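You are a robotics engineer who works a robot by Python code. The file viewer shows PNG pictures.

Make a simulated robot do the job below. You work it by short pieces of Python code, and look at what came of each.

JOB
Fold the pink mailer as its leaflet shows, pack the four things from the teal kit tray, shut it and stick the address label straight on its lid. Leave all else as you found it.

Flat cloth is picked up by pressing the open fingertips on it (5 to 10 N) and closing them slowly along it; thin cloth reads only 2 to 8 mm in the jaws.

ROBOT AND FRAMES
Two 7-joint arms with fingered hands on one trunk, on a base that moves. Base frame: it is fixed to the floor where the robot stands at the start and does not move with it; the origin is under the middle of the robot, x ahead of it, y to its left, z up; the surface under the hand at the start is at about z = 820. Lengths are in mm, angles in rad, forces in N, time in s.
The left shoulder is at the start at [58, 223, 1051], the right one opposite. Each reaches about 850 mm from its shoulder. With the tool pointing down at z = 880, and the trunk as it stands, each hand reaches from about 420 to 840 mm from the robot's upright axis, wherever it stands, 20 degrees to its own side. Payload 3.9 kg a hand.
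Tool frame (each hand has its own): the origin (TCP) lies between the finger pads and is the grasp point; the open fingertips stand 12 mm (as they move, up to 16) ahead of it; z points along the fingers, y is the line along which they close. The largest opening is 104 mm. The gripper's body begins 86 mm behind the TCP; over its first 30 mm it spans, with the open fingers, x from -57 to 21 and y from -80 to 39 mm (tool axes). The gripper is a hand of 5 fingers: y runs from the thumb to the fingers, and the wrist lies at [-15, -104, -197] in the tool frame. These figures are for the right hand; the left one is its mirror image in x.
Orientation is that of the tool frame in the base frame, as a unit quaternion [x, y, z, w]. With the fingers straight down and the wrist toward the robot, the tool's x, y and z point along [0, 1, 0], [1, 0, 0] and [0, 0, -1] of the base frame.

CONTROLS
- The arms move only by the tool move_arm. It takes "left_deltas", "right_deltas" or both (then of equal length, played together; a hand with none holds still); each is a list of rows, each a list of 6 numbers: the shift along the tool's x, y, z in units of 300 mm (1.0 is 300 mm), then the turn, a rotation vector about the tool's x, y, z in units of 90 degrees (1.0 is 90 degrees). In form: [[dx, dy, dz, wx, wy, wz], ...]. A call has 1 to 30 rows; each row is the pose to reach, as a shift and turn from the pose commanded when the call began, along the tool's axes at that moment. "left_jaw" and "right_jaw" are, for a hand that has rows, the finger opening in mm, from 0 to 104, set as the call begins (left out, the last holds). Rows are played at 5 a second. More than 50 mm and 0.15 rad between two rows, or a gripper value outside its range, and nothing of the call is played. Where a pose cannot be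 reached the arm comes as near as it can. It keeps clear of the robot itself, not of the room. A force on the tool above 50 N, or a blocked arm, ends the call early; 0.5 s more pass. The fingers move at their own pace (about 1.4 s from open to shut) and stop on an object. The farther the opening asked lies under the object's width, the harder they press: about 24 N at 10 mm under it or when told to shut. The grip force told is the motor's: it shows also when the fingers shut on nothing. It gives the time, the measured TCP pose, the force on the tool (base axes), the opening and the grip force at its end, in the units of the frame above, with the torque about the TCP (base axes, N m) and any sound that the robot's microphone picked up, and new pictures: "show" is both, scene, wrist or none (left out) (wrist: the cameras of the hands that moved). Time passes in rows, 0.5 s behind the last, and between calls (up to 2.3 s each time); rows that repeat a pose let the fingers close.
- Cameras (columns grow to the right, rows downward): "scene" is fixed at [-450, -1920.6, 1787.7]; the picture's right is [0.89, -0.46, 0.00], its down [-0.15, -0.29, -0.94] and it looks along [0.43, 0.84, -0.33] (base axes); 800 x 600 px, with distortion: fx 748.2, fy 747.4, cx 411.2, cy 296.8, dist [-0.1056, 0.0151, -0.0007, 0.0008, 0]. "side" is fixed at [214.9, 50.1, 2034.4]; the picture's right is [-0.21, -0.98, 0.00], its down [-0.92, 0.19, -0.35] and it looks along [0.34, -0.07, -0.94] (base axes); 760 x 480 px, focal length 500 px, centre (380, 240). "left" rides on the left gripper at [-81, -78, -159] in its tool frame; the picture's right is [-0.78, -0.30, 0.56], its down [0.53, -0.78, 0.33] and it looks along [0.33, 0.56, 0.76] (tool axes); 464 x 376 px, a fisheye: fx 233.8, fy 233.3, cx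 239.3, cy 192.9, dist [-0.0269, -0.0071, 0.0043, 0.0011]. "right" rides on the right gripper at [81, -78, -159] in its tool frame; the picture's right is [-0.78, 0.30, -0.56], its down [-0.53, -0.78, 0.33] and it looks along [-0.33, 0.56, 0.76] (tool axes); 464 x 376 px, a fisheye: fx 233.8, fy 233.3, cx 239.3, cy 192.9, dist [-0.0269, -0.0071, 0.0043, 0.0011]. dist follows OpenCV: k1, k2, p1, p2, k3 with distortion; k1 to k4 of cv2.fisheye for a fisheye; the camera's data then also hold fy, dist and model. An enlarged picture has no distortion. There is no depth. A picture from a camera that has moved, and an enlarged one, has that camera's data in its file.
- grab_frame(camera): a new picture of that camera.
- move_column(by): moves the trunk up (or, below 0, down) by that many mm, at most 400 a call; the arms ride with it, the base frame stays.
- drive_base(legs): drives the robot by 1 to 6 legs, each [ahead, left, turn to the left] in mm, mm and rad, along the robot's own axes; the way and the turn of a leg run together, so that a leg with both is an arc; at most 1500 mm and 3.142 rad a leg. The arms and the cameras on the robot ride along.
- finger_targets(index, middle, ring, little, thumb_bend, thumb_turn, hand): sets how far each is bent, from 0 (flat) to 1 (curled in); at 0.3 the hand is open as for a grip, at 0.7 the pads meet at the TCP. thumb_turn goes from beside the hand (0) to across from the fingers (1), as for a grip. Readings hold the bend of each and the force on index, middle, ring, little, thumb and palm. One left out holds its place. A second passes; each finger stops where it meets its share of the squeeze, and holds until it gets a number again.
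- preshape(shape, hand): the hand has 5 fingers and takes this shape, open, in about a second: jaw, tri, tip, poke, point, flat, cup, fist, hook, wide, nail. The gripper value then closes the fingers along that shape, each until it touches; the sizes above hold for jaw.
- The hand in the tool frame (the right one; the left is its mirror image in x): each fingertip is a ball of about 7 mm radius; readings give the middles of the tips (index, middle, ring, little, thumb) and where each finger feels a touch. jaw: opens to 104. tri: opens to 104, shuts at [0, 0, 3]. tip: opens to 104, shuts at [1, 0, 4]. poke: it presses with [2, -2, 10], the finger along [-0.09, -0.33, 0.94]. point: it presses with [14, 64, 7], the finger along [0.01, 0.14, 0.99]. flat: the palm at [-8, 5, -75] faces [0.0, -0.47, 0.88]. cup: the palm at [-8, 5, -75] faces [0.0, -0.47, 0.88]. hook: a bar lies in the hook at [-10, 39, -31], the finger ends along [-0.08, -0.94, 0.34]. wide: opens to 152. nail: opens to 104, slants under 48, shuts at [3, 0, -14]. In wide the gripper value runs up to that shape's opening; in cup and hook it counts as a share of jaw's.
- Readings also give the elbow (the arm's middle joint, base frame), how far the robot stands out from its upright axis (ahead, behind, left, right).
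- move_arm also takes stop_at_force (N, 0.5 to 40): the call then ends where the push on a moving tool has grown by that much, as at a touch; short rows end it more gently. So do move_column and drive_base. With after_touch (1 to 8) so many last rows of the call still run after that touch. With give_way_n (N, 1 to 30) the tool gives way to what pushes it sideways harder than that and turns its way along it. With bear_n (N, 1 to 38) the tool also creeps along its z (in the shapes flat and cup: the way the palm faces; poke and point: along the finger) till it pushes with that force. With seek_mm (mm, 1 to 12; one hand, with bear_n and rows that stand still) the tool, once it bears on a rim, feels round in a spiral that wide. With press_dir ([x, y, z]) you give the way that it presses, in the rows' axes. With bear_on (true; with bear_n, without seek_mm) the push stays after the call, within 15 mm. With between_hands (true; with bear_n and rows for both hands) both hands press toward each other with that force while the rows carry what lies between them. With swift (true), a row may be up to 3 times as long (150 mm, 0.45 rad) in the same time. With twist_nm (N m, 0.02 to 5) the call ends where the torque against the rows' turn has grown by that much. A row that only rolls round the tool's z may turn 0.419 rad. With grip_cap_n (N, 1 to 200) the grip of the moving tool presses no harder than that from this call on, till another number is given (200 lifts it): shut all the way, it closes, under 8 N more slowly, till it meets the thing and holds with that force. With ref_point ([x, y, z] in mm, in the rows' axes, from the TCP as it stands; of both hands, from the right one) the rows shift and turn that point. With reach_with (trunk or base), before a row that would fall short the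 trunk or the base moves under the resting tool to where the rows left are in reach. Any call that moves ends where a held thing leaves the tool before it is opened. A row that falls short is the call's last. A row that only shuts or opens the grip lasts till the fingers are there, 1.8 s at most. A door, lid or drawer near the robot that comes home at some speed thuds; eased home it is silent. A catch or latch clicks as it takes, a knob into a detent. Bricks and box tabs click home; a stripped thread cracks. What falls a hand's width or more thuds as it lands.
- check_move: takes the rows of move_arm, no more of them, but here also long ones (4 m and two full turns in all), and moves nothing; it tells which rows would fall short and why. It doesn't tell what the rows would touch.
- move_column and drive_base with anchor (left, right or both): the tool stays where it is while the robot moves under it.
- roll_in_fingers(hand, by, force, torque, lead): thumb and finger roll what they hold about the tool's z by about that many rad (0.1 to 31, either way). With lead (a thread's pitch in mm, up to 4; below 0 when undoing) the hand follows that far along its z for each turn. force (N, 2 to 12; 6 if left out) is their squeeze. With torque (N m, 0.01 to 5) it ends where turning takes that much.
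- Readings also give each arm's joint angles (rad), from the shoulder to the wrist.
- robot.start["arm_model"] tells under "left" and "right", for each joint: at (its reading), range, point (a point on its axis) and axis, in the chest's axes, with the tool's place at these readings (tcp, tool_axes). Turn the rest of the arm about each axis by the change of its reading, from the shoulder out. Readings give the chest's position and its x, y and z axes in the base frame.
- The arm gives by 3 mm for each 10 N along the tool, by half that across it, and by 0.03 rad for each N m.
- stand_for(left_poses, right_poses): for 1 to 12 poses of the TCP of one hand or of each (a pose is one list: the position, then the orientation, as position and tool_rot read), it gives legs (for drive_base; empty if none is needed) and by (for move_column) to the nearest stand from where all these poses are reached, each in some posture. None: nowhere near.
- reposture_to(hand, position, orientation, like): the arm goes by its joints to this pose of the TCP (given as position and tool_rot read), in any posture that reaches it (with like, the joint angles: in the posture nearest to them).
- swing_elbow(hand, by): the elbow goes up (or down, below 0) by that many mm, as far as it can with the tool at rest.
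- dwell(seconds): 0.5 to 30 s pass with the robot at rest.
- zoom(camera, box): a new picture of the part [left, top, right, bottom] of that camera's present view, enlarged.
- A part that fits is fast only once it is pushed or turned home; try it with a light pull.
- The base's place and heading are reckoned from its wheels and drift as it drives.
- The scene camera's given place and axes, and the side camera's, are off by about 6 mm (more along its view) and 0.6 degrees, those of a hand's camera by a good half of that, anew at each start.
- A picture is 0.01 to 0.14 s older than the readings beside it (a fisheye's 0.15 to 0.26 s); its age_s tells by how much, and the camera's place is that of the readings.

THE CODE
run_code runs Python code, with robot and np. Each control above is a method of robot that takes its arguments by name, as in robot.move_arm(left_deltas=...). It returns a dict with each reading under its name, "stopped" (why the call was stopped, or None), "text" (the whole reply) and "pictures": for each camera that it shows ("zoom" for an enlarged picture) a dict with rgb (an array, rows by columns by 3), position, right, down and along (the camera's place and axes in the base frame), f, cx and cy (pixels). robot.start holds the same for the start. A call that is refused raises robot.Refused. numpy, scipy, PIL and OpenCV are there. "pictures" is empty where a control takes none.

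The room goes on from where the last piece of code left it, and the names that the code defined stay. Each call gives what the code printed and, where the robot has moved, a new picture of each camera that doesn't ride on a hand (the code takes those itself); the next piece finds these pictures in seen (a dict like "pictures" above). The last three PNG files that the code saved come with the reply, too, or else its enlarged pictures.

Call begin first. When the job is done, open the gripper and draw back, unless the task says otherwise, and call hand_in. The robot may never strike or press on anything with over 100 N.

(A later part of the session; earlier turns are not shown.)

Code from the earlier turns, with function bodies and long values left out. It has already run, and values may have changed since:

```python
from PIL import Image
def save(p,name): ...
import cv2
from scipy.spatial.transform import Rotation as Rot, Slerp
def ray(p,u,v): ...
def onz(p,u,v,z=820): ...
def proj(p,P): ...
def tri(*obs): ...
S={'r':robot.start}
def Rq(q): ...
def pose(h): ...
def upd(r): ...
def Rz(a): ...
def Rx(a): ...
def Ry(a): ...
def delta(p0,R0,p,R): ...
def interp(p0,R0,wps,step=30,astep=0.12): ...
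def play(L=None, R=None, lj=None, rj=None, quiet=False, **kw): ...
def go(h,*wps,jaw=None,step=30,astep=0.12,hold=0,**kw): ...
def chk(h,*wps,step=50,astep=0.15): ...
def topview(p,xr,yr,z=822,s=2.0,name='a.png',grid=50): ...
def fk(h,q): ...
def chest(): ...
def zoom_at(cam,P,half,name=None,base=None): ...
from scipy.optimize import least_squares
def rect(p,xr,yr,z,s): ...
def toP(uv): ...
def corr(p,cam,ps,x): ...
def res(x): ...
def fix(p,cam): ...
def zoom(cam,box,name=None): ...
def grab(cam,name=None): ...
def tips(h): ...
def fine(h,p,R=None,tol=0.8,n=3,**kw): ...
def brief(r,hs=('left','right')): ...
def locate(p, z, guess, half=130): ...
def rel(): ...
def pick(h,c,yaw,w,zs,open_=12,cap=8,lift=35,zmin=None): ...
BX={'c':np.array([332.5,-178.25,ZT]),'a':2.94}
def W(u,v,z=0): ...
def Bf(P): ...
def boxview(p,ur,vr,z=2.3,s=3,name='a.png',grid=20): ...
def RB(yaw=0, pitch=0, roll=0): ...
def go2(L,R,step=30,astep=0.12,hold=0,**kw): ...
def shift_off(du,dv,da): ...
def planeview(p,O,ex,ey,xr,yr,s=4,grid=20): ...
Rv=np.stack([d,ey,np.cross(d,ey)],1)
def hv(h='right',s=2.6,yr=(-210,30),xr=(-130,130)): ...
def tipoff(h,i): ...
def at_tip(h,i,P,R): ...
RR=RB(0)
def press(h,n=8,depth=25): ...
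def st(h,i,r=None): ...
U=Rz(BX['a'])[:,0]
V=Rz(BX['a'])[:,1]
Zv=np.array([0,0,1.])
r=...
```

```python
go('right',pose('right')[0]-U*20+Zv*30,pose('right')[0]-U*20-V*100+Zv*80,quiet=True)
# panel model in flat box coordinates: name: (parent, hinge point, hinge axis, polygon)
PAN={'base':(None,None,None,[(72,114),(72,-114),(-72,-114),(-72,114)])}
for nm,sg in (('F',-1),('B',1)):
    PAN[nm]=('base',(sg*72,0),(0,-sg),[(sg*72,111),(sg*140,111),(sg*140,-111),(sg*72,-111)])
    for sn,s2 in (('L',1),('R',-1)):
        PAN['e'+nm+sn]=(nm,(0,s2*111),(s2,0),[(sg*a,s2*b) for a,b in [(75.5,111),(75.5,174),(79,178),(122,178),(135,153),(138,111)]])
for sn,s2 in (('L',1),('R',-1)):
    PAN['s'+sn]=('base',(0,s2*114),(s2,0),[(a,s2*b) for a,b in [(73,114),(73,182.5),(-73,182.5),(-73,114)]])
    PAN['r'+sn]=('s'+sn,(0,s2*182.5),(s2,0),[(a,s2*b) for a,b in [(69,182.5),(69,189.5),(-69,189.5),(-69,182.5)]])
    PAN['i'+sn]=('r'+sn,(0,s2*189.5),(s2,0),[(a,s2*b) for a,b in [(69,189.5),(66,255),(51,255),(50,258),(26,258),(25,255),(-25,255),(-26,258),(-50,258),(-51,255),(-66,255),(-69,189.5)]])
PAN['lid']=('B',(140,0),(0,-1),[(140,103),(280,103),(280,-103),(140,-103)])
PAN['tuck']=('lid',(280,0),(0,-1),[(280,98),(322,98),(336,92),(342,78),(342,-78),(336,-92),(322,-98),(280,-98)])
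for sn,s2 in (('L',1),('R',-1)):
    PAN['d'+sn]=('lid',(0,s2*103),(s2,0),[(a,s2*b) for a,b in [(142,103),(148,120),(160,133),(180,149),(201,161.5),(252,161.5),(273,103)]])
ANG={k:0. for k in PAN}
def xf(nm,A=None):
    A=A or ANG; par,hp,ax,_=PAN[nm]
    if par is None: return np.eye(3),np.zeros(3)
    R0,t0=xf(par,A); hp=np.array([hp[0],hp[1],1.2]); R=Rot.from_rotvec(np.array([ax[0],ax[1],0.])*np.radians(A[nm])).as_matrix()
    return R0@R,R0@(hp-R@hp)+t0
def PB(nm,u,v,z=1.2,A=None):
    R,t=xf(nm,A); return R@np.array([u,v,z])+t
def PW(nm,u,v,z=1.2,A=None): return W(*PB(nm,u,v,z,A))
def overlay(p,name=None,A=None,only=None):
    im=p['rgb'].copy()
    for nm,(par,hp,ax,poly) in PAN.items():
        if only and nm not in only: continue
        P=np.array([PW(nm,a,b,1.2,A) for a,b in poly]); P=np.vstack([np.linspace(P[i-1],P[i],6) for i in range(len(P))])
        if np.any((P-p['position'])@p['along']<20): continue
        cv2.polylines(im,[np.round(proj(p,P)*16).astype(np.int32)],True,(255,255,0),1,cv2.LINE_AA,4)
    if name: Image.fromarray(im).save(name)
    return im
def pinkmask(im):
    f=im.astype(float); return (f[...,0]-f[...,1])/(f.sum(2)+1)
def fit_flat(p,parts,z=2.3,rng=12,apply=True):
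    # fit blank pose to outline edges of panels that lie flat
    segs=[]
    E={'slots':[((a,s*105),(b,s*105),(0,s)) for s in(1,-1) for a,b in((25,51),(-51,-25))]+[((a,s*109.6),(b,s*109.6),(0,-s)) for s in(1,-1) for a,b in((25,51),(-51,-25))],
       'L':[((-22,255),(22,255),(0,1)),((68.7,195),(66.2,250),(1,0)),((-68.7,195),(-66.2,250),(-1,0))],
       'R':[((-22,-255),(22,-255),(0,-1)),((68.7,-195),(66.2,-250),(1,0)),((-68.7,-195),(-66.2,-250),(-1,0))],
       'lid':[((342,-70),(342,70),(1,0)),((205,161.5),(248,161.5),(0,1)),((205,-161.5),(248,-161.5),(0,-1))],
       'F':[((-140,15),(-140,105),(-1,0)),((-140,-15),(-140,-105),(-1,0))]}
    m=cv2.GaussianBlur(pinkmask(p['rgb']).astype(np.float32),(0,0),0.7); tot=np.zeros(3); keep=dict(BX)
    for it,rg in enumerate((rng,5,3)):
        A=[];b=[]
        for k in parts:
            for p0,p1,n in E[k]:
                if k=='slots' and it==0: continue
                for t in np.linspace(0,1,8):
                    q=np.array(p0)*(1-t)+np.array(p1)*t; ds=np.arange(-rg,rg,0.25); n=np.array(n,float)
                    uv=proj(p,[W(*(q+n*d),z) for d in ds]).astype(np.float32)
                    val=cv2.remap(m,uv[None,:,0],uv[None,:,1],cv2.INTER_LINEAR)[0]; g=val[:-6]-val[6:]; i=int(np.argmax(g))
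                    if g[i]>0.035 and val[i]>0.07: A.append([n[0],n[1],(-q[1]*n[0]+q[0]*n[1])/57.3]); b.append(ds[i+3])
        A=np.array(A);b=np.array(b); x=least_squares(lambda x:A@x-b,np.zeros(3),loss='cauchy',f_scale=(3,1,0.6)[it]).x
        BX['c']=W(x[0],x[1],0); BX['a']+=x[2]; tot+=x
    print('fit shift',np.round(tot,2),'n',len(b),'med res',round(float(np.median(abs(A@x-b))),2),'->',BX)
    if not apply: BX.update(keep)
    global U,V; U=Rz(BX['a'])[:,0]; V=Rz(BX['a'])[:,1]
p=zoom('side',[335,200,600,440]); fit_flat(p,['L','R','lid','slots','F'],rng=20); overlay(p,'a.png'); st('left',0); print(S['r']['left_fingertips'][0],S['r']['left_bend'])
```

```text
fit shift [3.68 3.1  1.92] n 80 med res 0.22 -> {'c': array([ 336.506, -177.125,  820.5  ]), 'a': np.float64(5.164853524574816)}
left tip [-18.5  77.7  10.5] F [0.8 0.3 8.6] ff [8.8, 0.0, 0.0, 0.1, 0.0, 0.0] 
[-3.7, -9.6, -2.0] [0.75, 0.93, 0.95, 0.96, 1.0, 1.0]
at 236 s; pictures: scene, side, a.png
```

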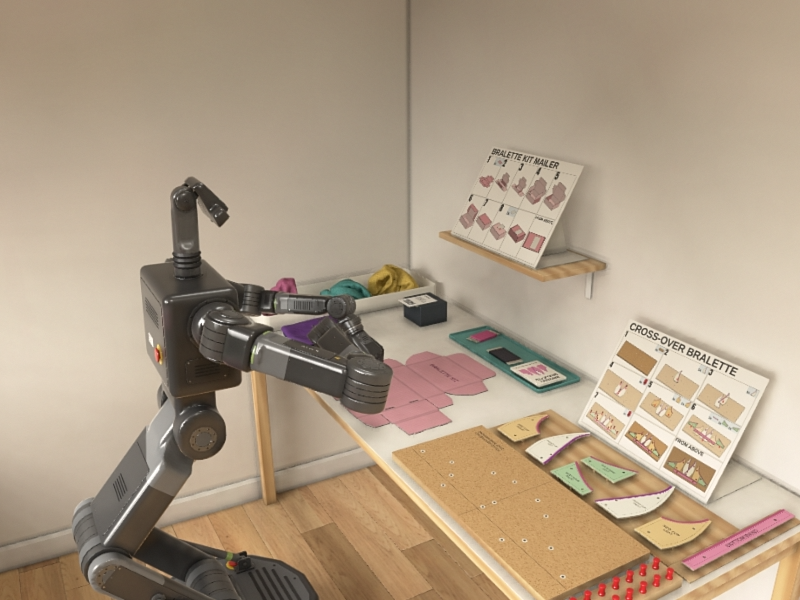

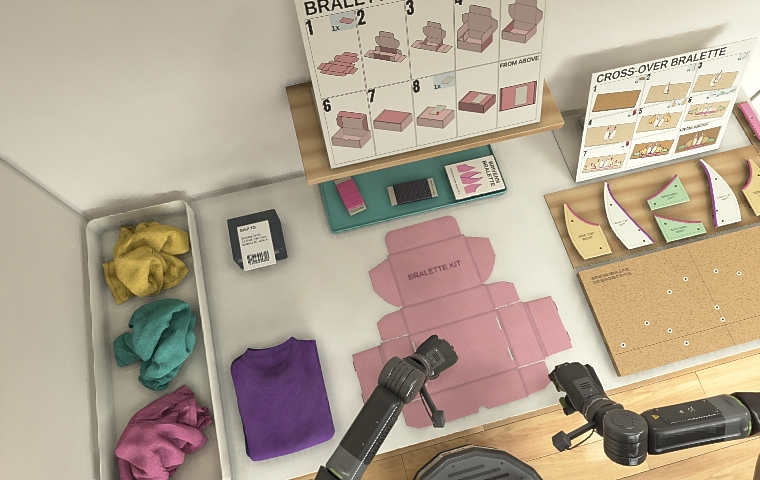

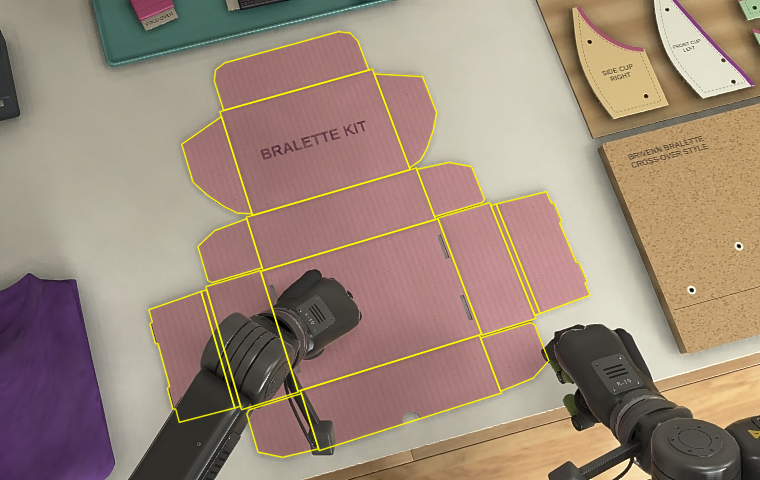

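```python
go('left',pose('left')[0]+Zv*45,step=10,quiet=True)
upd(robot.preshape(shape='tri',hand='left'))
RL=RB(-80)@Rx(-0.8)
go('left',(W(-15,55,50),RL),(W(-15,55,25),RL),jaw=50,hold=2,quiet=True)
def press(h,n=8,depth=25):
    p,R=pose(h)
    r=go(h,p-[0,0,depth],step=3,stop_at_force=2,quiet=True)
    p,R=pose(h)
    r=go(h,p,hold=8,bear_n=n,bear_on=True,press_dir=[float(x) for x in R.T@[0,0,-1.]])
    print('tips',np.round(Bf(tips(h)),1).tolist()); return r
press('left',15)
RR=RB(0)
go('right',at_tip('right',4,W(-153,-50,60),RR),at_tip('right',4,W(-153,-50,18),RR),quiet=True); fine('right',*at_tip('right',4,W(-153,-50,18),RR))
r=go('right',at_tip('right',4,W(-153,-50,2),RR),step=2,stop_at_force=1.5,quiet=True); st('right',4)
for k in range(5):
    r=go('right',pose('right')[0]+U*3,step=1,hold=2,bear_n=2.5,quiet=True); st('right',4)
    if np.array(r['right_mean force'])@U<-3.5: break
st('left',0)
```

```text
left p [ 317.2 -123.2  836. ] q [0.991 0.137 0.002 0.004] F [-0.6  0.1 13.9] w 50.5 g 0.1 ff [0.0, 0.0, 0.1, 0.1, 16.5, 0.0]
tips [[-16.7, 22.0, 12.3], [-0.4, 25.5, 11.5], [8.8, 67.8, 70.3], [19.1, 70.9, 77.9], [-20.4, 88.0, 12.4]]
right fine err [-0.2  0.2  0. ]
right tip [-152.   -49.5    8.4] F [ 0.1 -0.5 -0.3] ff [0.1, 0.1, 0.1, 0.0, 0.0, 0.1] stopped in row 8 (right hand): the force on the tool changed by as much as was asked; the commanded pose now lies on the row's line, as far along as the tool got
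right tip [-150.3  -51.     9.2] F [-0.6  0.1  2.3] ff [0.1, 0.1, 0.0, 0.0, 3.0, 0.1] 
right tip [-147.7  -49.3    8.6] F [-0.9 -0.4  3. ] ff [0.0, 0.0, 0.0, 0.0, 3.1, 0.0] 
right tip [-146.3  -49.4    7.2] F [-1.6 -0.3  2.2] ff [0.0, 0.1, 0.0, 0.1, 2.8, 0.0] 
right tip [-143.7  -50.1    9.2] F [-3.9 -0.1  2.9] ff [0.0, 0.1, 0.1, 0.0, 3.8, 0.0] 
left tip [-16.   23.1  11.3] F [-0.9 -0.1 16.2] ff [0.0, 0.0, 0.1, 0.0, 16.0, 0.1]
at 256 s; pictures: scene, side
```

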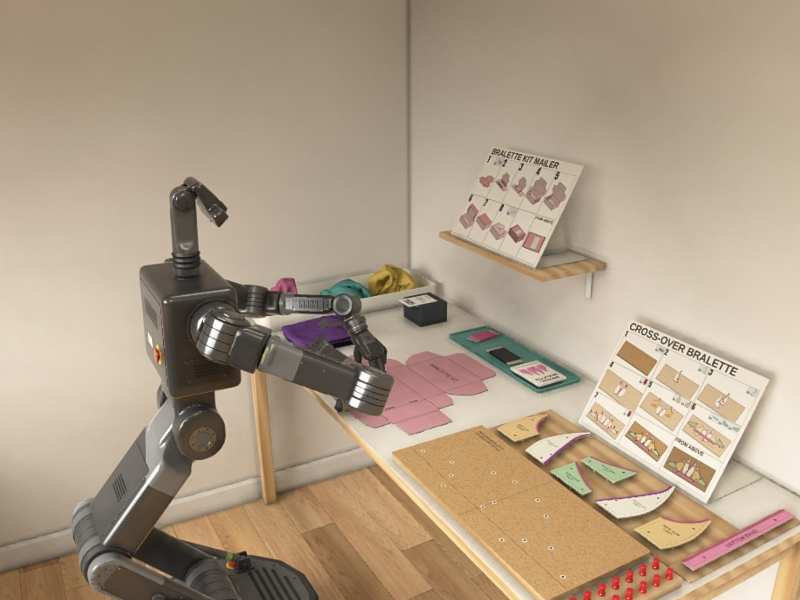

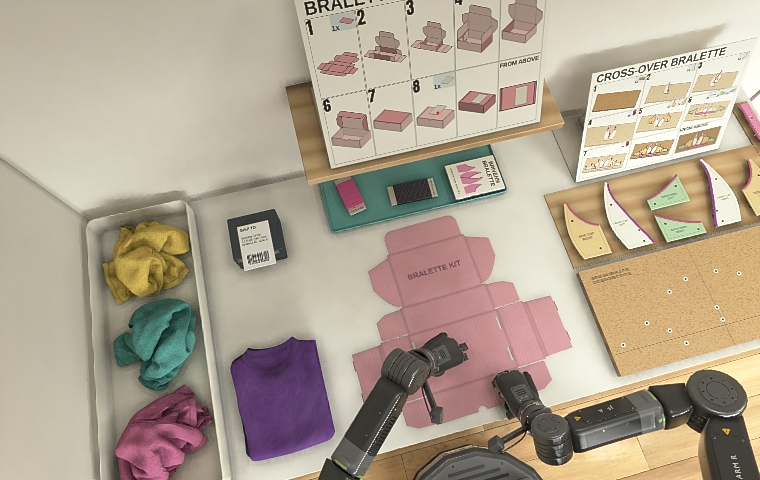

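```python
def tdir(h,d): return [float(x) for x in pose(h)[1].T@np.array(d,float)]
p0=pose('right')[0]
r=go('right',p0+Zv*10+U*1,step=1.5,bear_n=4,press_dir=tdir('right',U),quiet=True); st('right',4)
zoom_at('scene',W(-130,-50,10),25,'a.png')
p0=pose('right')[0]
r=go('right',p0+Zv*10+U*2,step=2,bear_n=4,press_dir=tdir('right',U),quiet=True); st('right',4)
zoom_at('scene',W(-130,-50,20),35,'b.png');zoom_at('left',W(-125,-50,20),50,'c.png');
```

```text
right tip [-140.9  -49.8   18.1] F [ 0.2 -0.   0.6] ff [0.1, 0.0, 0.0, 0.0, 0.0, 0.0] 
right tip [-129.3  -48.6   28.9] F [-0.9  1.1  0.1] ff [0.1, 0.0, 0.1, 0.0, 0.0, 0.0]
at 259 s; pictures: scene, side, a.png, b.png, c.png
```

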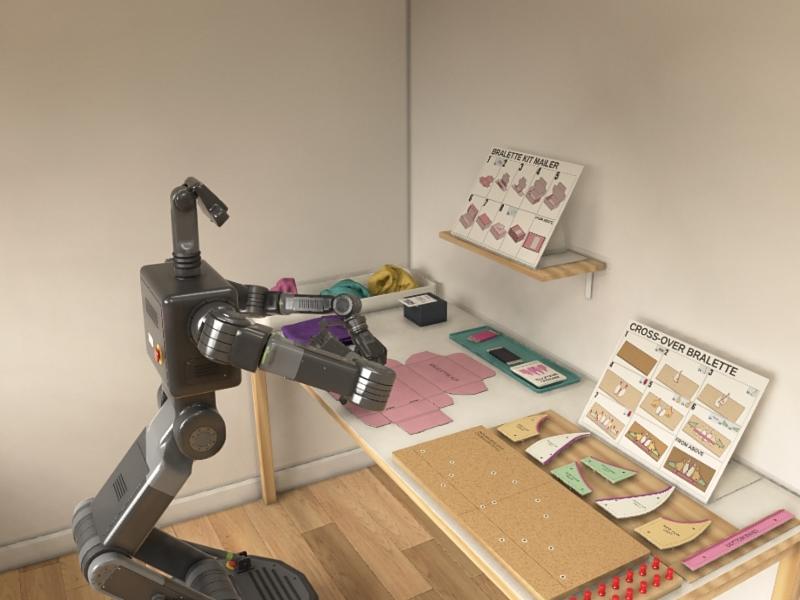

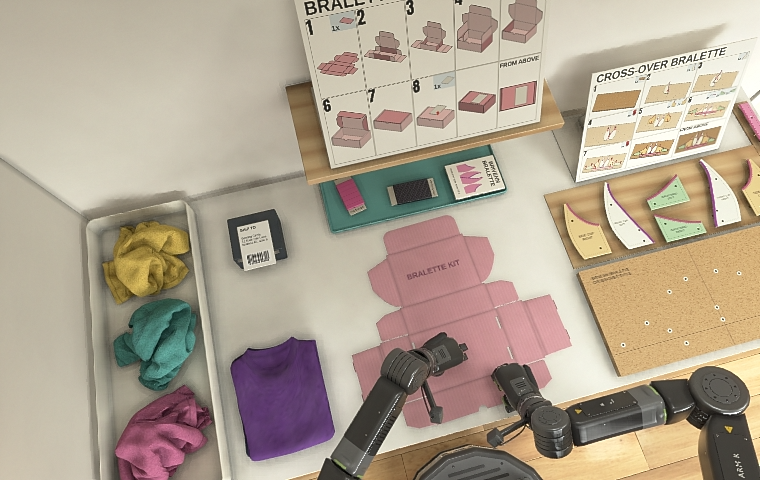

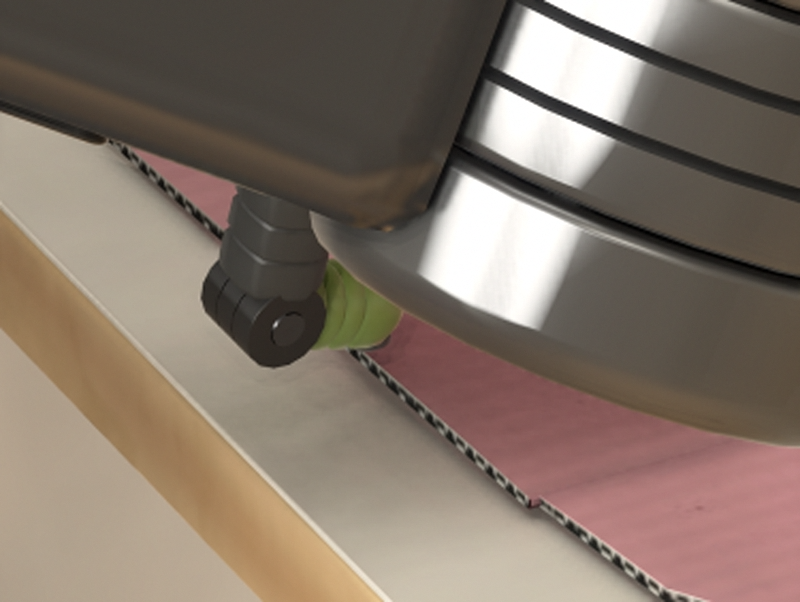

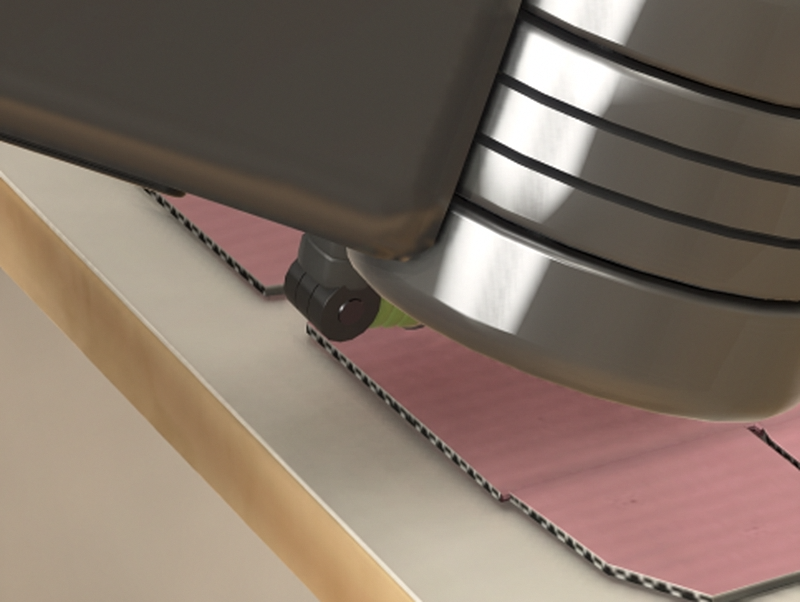

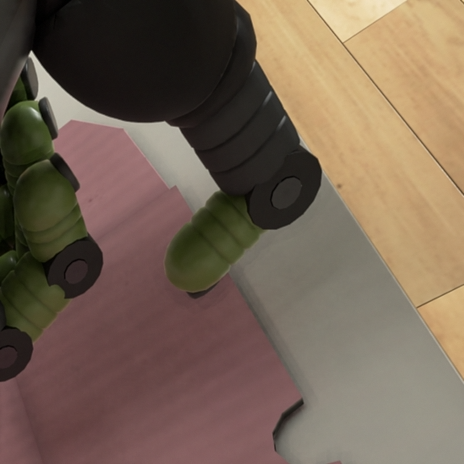

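```python
go('right',pose('right')[0]-U*40+Zv*10,pose('right')[0]-U*40-V*120+Zv*100,quiet=True)
p=zoom('side',[335,200,600,440]); fit_flat(p,['L','R','lid','slots'],rng=12)
ps=zoom_at('scene',W(-130,-90,5),22); overlay(ps,'a.png',only=['F','eFR']); save(ps,'b.png')
st('left',0); st('left',4); print(S['r']['right_elbow'])
```

```text
fit shift [1.54 0.28 0.56] n 62 med res 0.23 -> {'c': array([ 338.009, -176.709,  820.5  ]), 'a': np.float64(5.725954476856625)}
left tip [-17.5  21.1  11.9] F [ 0.3  0.9 16.2] ff [0.0, 0.0, 0.0, 0.0, 16.0, 0.0] 
left tip [-20.4  86.5  10.6] F [ 0.3  0.9 16.2] ff [0.0, 0.0, 0.0, 0.0, 16.0, 0.0] 
[57.0, -684.8, 1126.6]
at 261 s; pictures: scene, side, a.png, b.png
```

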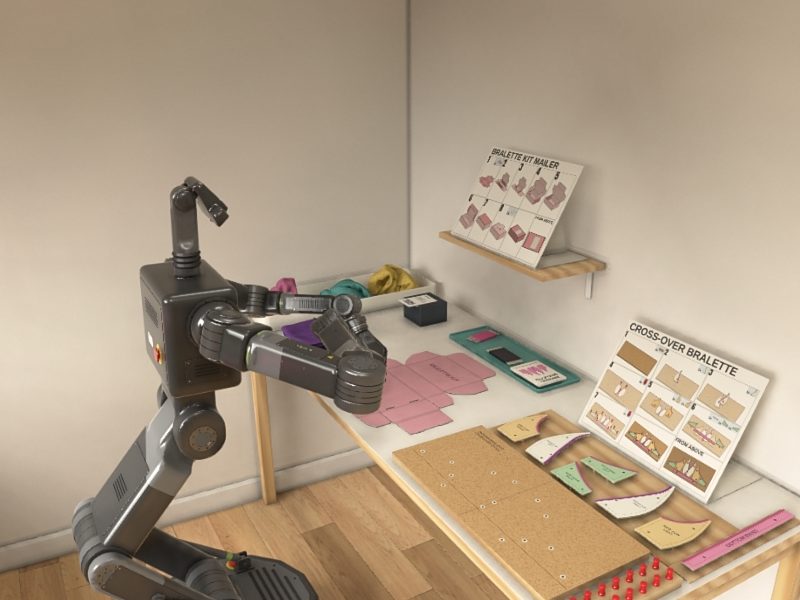

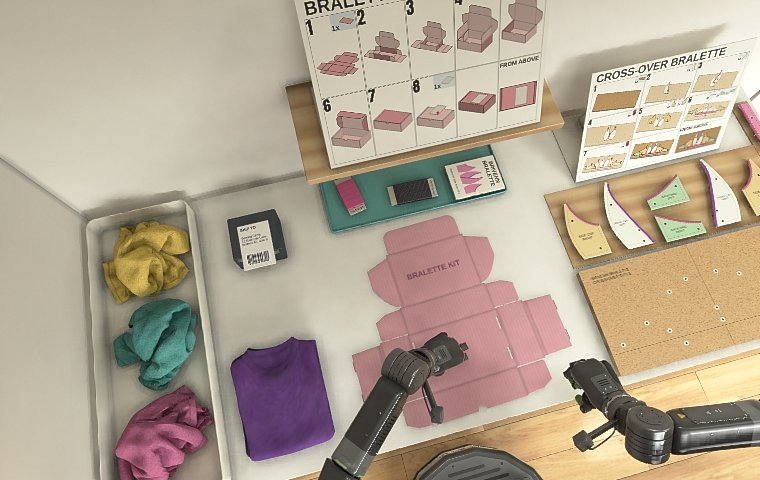

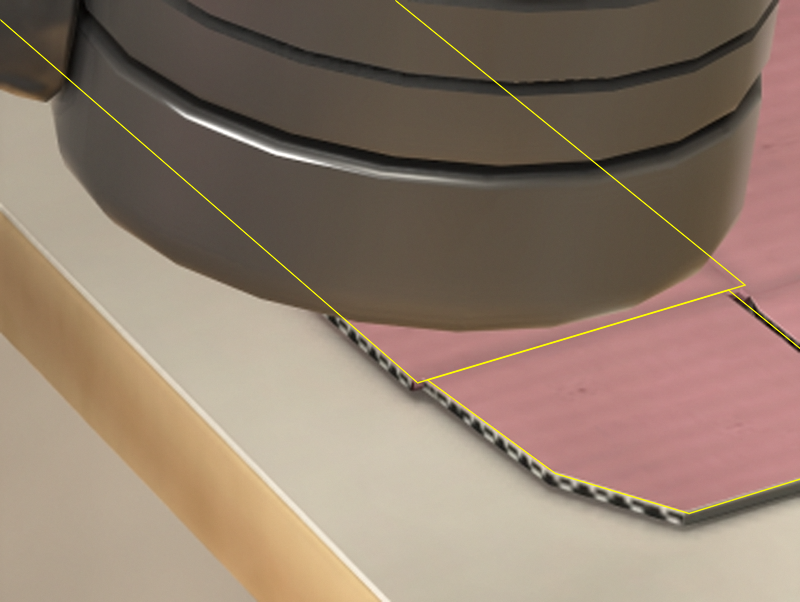

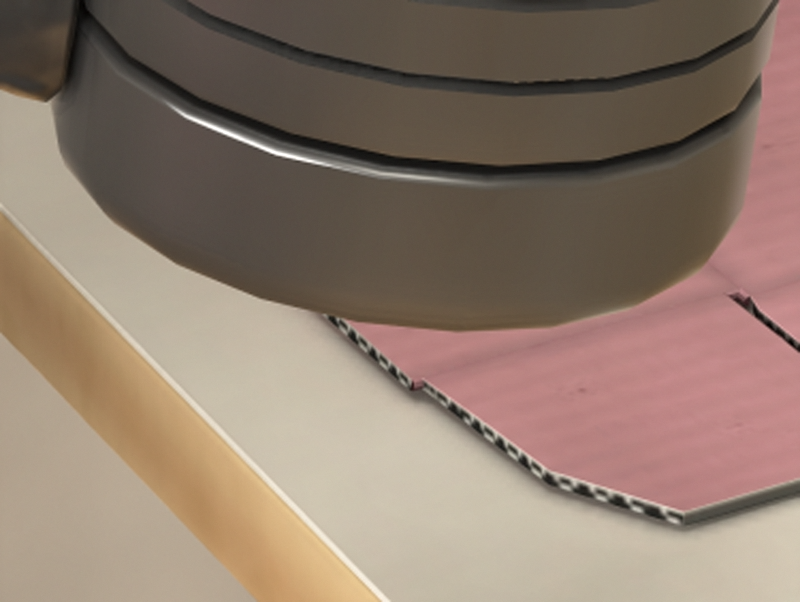

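```python
go('left',pose('left')[0]+Zv*12,step=4,quiet=True)
RL=RB(-80)@Rx(1.5)@Ry(1.5)
go('left',(W(-15,50,22),RL),hold=2,quiet=True); print(np.round(Bf(tips('left'))[[0,1,4]],1).tolist())
press('left',18)
RR=RB(0)
go('right',at_tip('right',4,W(-153,-35,60),RR),at_tip('right',4,W(-153,-35,18),RR),quiet=True); fine('right',*at_tip('right',4,W(-153,-35,18),RR))
r=go('right',at_tip('right',4,W(-153,-35,2),RR),step=2,stop_at_force=1.5,quiet=True); st('right',4)
for k in range(6):
    r=go('right',pose('right')[0]+U*3,step=1,hold=2,bear_n=2,quiet=True); st('right',4)
    if np.array(r['right_mean force'])@U<-6.5: break
zoom_at('left',W(-135,-35,5),35,'a.png')
for k in range(4):
    P=tips('right')[4]; R=Rot.from_rotvec(-V*np.radians(2.5)).as_matrix()@pose('right')[1]
    r=go('right',at_tip('right',4,P+Zv*4+U*(0.8+0.5*k),R),step=1.5,hold=2,quiet=True); st('right',4)
zoom_at('left',W(-135,-35,20),45,'b.png');zoom_at('right',W(-135,-35,20),55,'c.png');
```

```text
[[-16.1, 17.7, 18.0], [1.3, 20.6, 18.1], [-18.6, 82.2, 19.9]]
left p [ 320.  -128.7  835.3] q [ 0.991  0.135  0.012 -0.002] F [-1.3  0.9 15.7] w 49.6 g 0.1 ff [17.3, 0.0, 0.0, 0.1, 0.0, 0.0]
tips [[-16.6, 18.0, 10.8], [1.6, 20.3, 11.9], [9.1, 60.9, 70.2], [19.3, 63.7, 78.1], [-18.3, 80.8, 11.4]]
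right fine err [-1.2  0.3 -0.8]
right tip [-150.6  -37.1    7.8] F [0.5 0.2 0.8] ff [0.0, 0.0, 0.0, 0.1, 1.0, 0.1] stopped in row 6 (right hand): the force on the tool changed by as much as was asked; the commanded pose now lies on the row's line, as far along as the tool got
right tip [-147.2  -36.8    7.2] F [-0.3 -0.1  1.5] ff [0.0, 0.0, 0.0, 0.1, 3.3, 0.0] 
right tip [-144.3  -36.2    7. ] F [-0.6 -0.4  1.3] ff [0.0, 0.0, 0.1, 0.1, 3.1, 0.1] 
right tip [-143.6  -36.2    9.1] F [-2.2  0.2  1.7] ff [0.1, 0.0, 0.0, 0.0, 3.6, 0.1] 
right tip [-144.   -36.4    8.4] F [-6.1 -0.   2.2] ff [0.1, 0.0, 0.0, 0.1, 6.2, 0.0] 
right tip [-143.   -36.2    7.5] F [-8.5 -1.3  2.6] ff [0.1, 0.1, 0.0, 0.0, 9.5, 0.0] 
right tip [-140.9  -36.6   10. ] F [-6.4  0.1 -0.2] ff [0.0, 0.0, 0.0, 0.0, 6.5, 0.0] 
right tip [-140.1  -38.2   13.7] F [-7.8 -0.2 -0.9] ff [0.1, 0.0, 0.0, 0.0, 7.8, 0.0] 
right tip [-139.8  -37.1   17.4] F [-8.1 -2.4 -1.2] ff [0.1, 0.0, 0.1, 0.1, 8.2, 0.0] 
right tip [-136.9  -36.4   23.1] F [-9.6 -1.9 -1. ] ff [0.1, 0.1, 0.0, 0.1, 9.4, 0.0]
at 285 s; pictures: scene, side, a.png, b.png, c.png
```

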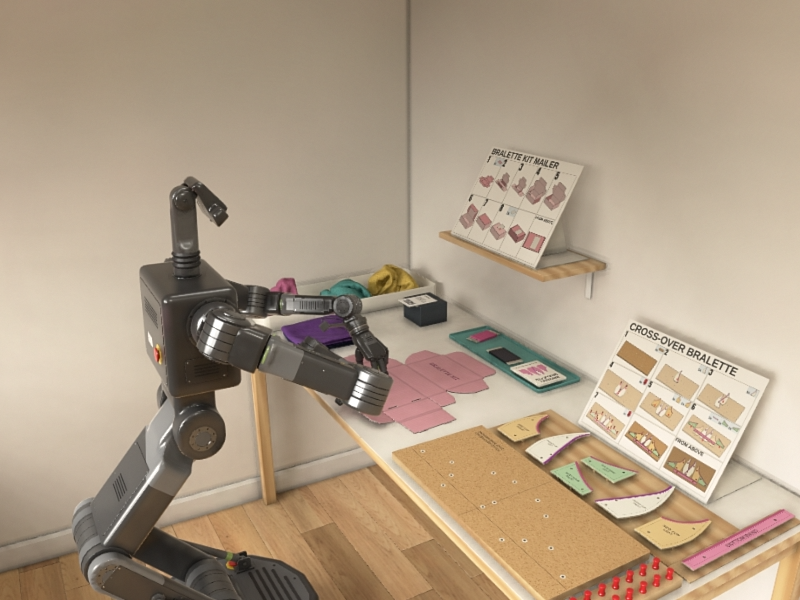

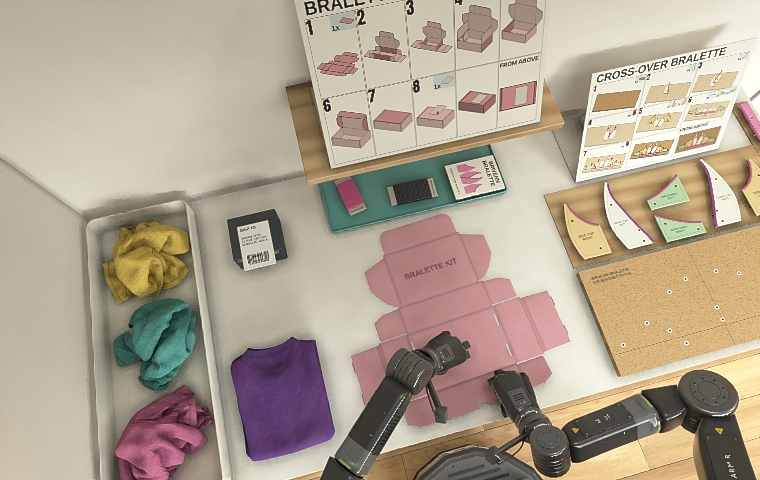

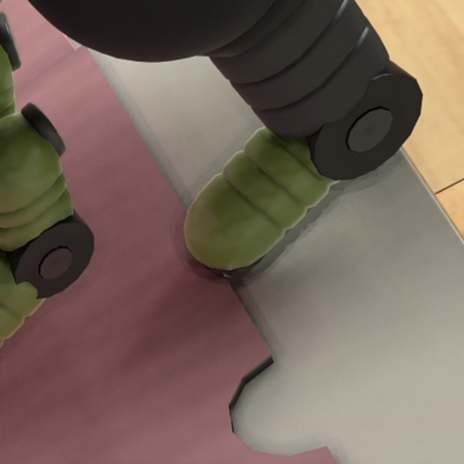

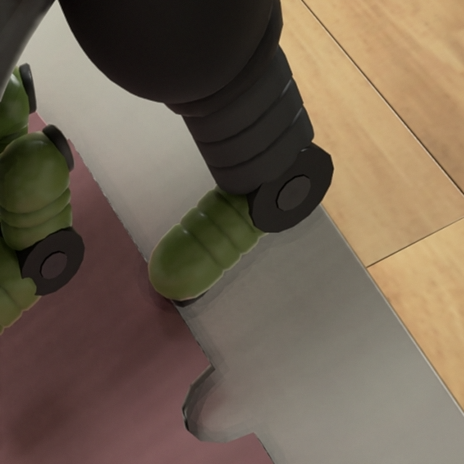

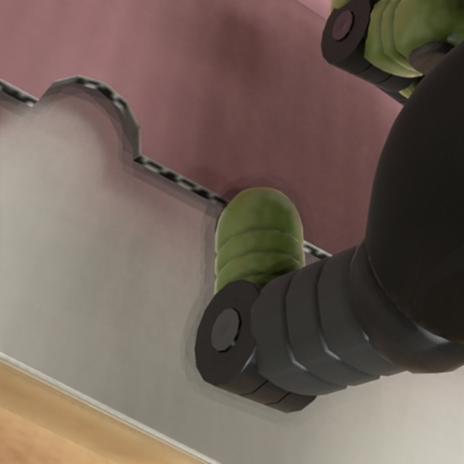

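```python
p=zoom('side',[335,200,600,440]); fit_flat(p,['L','R','lid','slots'],rng=14)
def polar(h,i,hu=-72,sg=-1):
    b=Bf(tips(h)[i]); d=np.array([sg*(b[0]-hu),b[2]-1.2]); F=np.array(S['r'].get(h+'_mean force',S['r'][h+'_force']))@Rz(BX['a'])
    return np.hypot(*d),np.degrees(np.arctan2(d[1],d[0])),F
rad,a,F=polar('right',4); print(rad,a,F); v0=Bf(tips('right')[4])[1]
R=pose('right')[1]
for k in range(4):
    rad,a,F=polar('right',4); fr=-F[0]*np.cos(np.radians(a))+F[2]*np.sin(np.radians(a))
    a2=np.radians(a+7); r2=rad+np.clip((fr-6)*0.35,-2,2)
    r=go('right',at_tip('right',4,W(-72-r2*np.cos(a2),v0,1.2+r2*np.sin(a2)),R),step=2,hold=2,quiet=True); rad,a,F=polar('right',4)
    print(round(rad,1),round(a,1),F,'M',round((-F[0]*np.sin(np.radians(a))-F[2]*np.cos(np.radians(a)))*rad/1000,3))
st('left',0)
zoom_at('left',W(-115,-35,40),70,'b.png');zoom_at('right',W(-115,-35,40),75,'c.png');
```

```text
fit shift [4.72 0.66 1.4 ] n 68 med res 0.21 -> {'c': array([ 342.638, -175.58 ,  820.5  ]), 'a': np.float64(7.123902279485381)}
73.78659764551335 17.25612949038728 [-9.634 -1.688 -1.01 ]
70.6 28.8 [-0.097 -0.21  -0.03 ] M 0.005
69.8 34.1 [0.175 0.029 0.17 ] M -0.017
68.5 42.5 [-0.015 -0.038 -0.11 ] M 0.006
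66.7 48.6 [ 0.025 -0.285  0.57 ] M -0.026
left tip [-19.1  15.4  11.4] F [ 2.6  0.  18.9] ff [18.1, 0.1, 0.1, 0.0, 1.2, 0.0]
at 292 s; pictures: scene, side, b.png, c.png
```

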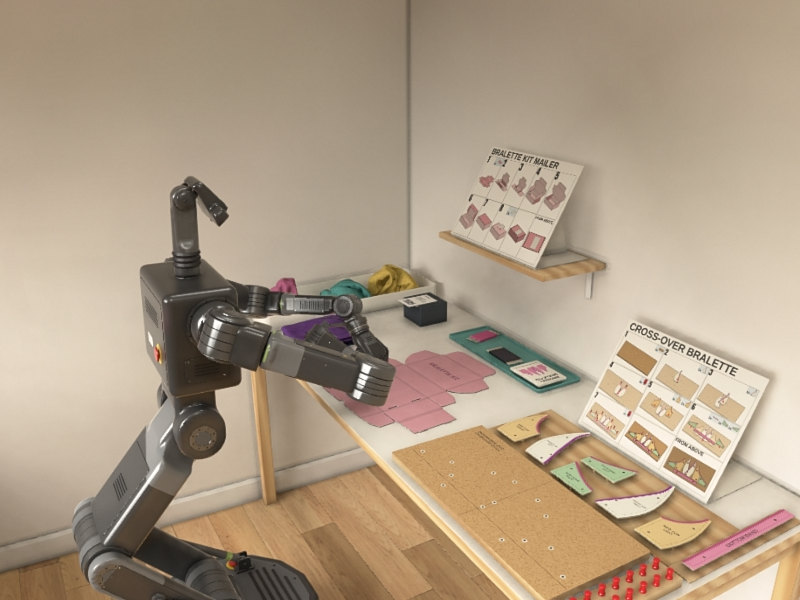

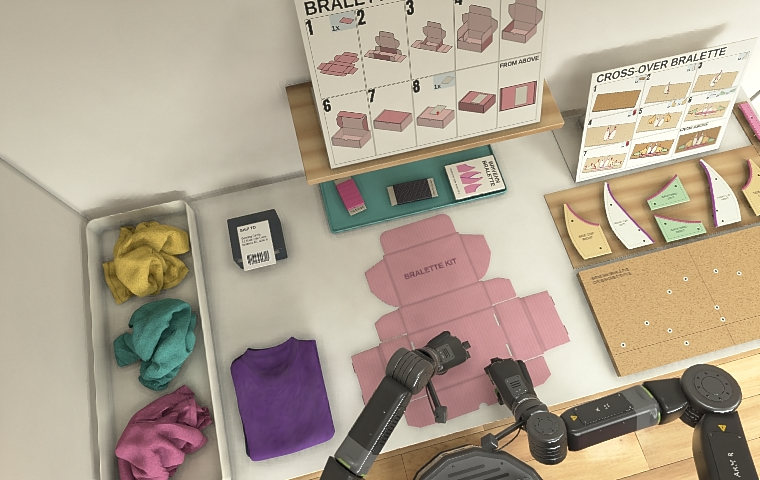

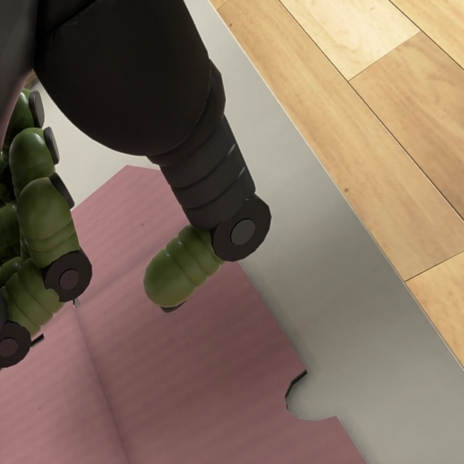

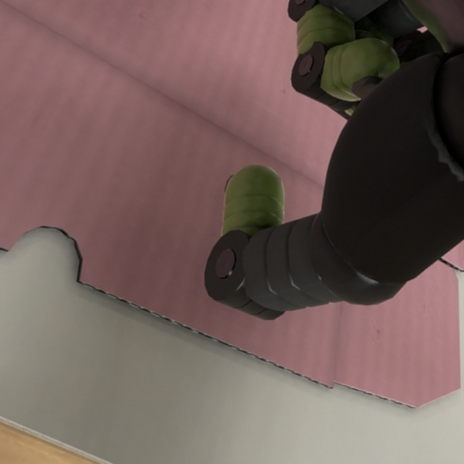

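```python
go('right',at_tip('right',4,W(-175,-35,60),RB(0)),quiet=True)
p=zoom('side',[335,200,600,440]); fit_flat(p,['L','R','lid','slots'],rng=8)
pr=zoom_at('right',W(-130,-20,5),70); ps=zoom_at('scene',W(-130,-130,5),22)
ims=[]
for a in (0,8):
    A=dict(ANG,F=a); ims.append(np.hstack([overlay(pr,A=A,only=['F','eFR','base']),cv2.resize(overlay(ps,A=A,only=['F','eFR','sR']),(617,464))]))
Image.fromarray(np.vstack(ims)).save('a.png')
```

```text
fit shift [0.06 0.09 0.06] n 65 med res 0.19 -> {'c': array([ 342.682, -175.483,  820.5  ]), 'a': np.float64(7.1832069773322775)}
at 293 s; pictures: scene, side, a.png
```

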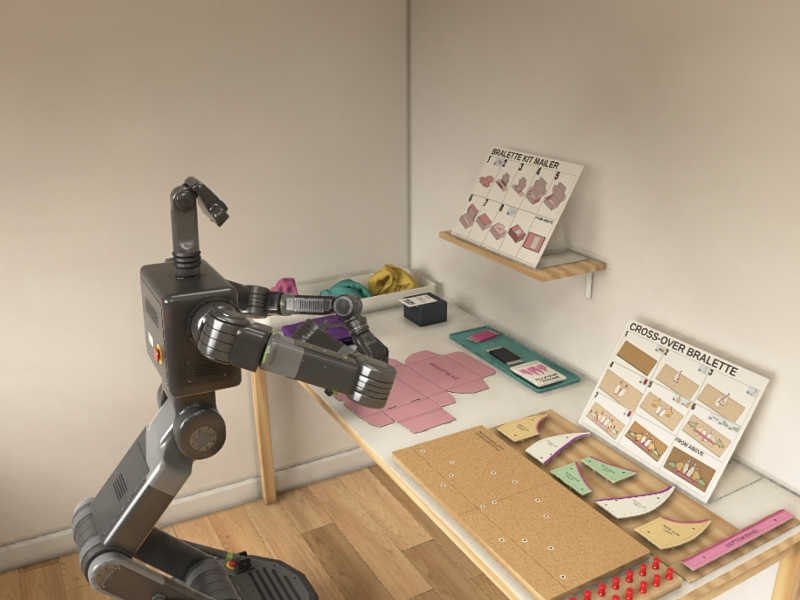

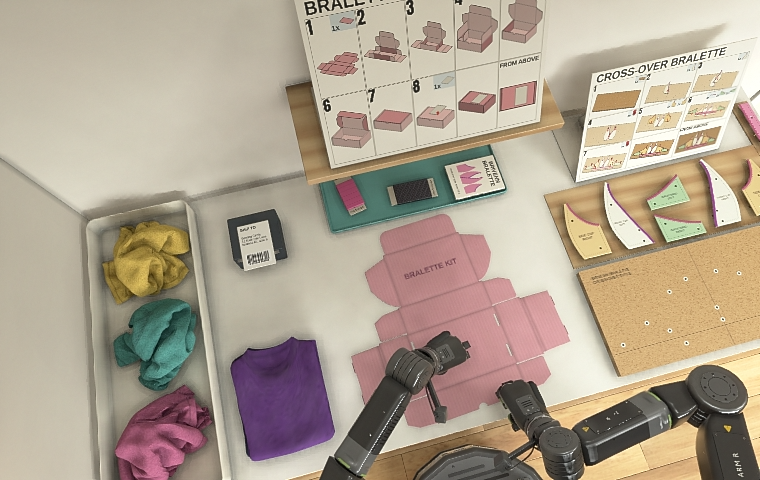

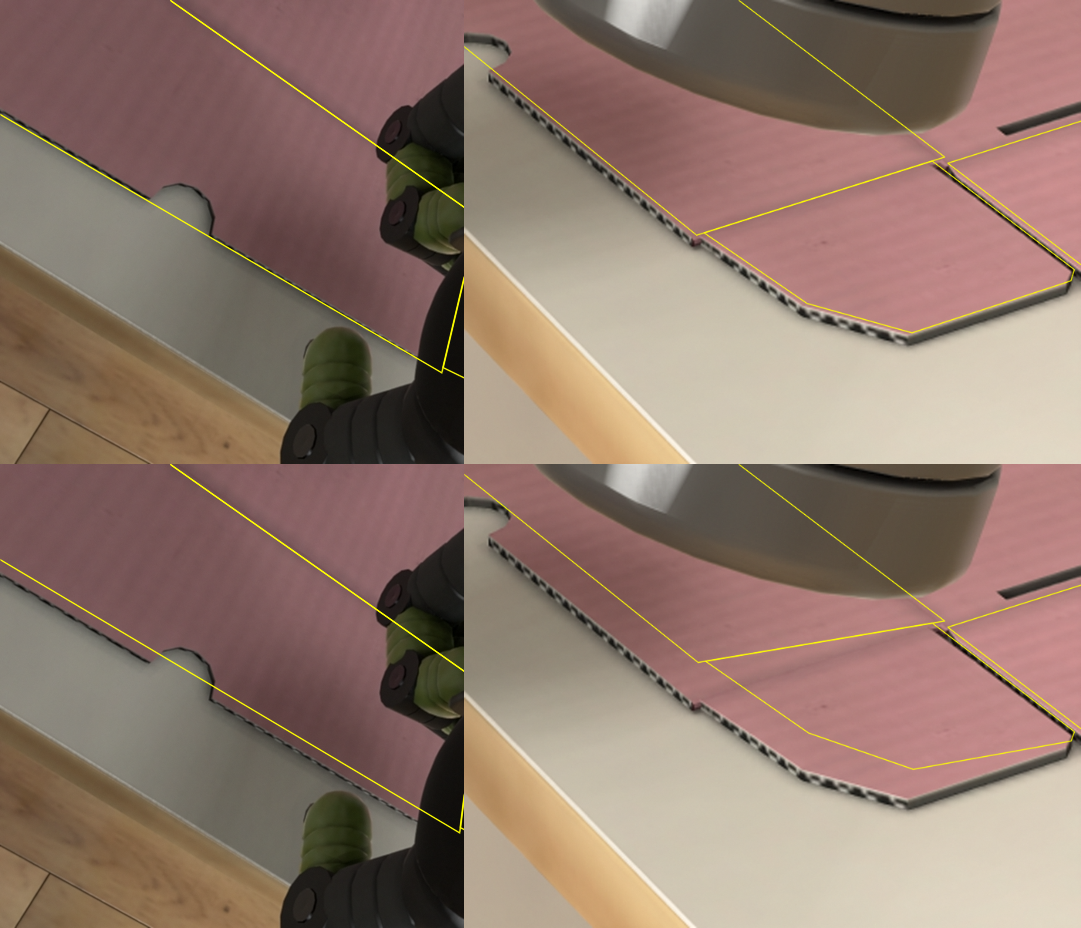

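```python
go('left',pose('left')[0]+Zv*60,step=10,quiet=True); go('left',(W(-15,150,130),RB(-50)),quiet=True)
go('right',(W(-100,-200,150),RB(0)),(P0:=np.array([400,-420,1020.]),Rv),quiet=True)
r=upd(robot.preshape(shape='flat',hand='right')); r=upd(robot.dwell(seconds=1)); print(r['right_fingertips'],r['right_bend']); ims=[hv()]
r=upd(robot.finger_targets(index=0,middle=1,ring=1,little=1,hand='right')); r=upd(robot.dwell(seconds=1)); print(r['right_fingertips'],r['right_bend']); ims.append(hv()); zoom_at('right',pose('right')[0]-Rv[:,2]*30,150,'b.png')
r=upd(robot.finger_targets(thumb_bend=0.8,thumb_turn=0.3,hand='right')); r=upd(robot.dwell(seconds=1)); print(r['right_fingertips'],r['right_bend']); ims.append(hv()); zoom_at('side',pose('right')[0],60,'c.png')
r=upd(robot.finger_targets(index=0.15,hand='right')); r=upd(robot.dwell(seconds=1)); print(r['right_fingertips'],r['right_bend']); ims.append(hv())
Image.fromarray(np.vstack([np.hstack(ims[:2]),np.hstack(ims[2:])])).save('a.png')
```

```text
[[11.4, 95.9, -24.3], [-11.0, 106.6, -18.8], [-32.3, 97.3, -23.5], [-55.1, 75.8, -36.9], [40.2, 56.8, -47.6]] [0.0, 0.0, 0.0, 0.0, 0.7, 0.0]
[[11.4, 95.9, -24.3], [-10.2, -16.3, -16.8], [-25.1, -17.5, -21.6], [-41.1, -8.9, -29.1], [40.3, 56.1, -46.9]] [0.0, 0.81, 0.82, 0.8, 0.73, 0.1]
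[[11.4, 95.9, -24.3], [-10.3, -12.8, -50.9], [-23.9, -16.1, -56.9], [-40.3, -12.2, -66.0], [53.9, 14.5, -22.0]] [0.0, 0.96, 0.97, 0.99, 0.87, 0.52]
[[8.3, 80.2, -7.4], [-10.1, -6.9, -56.6], [-24.7, -9.7, -62.4], [-41.8, -10.0, -67.6], [57.4, 16.8, -25.6]] [0.15, 1.0, 1.0, 1.0, 0.88, 0.49]
at 309 s; pictures: scene, side, b.png, c.png, a.png
```

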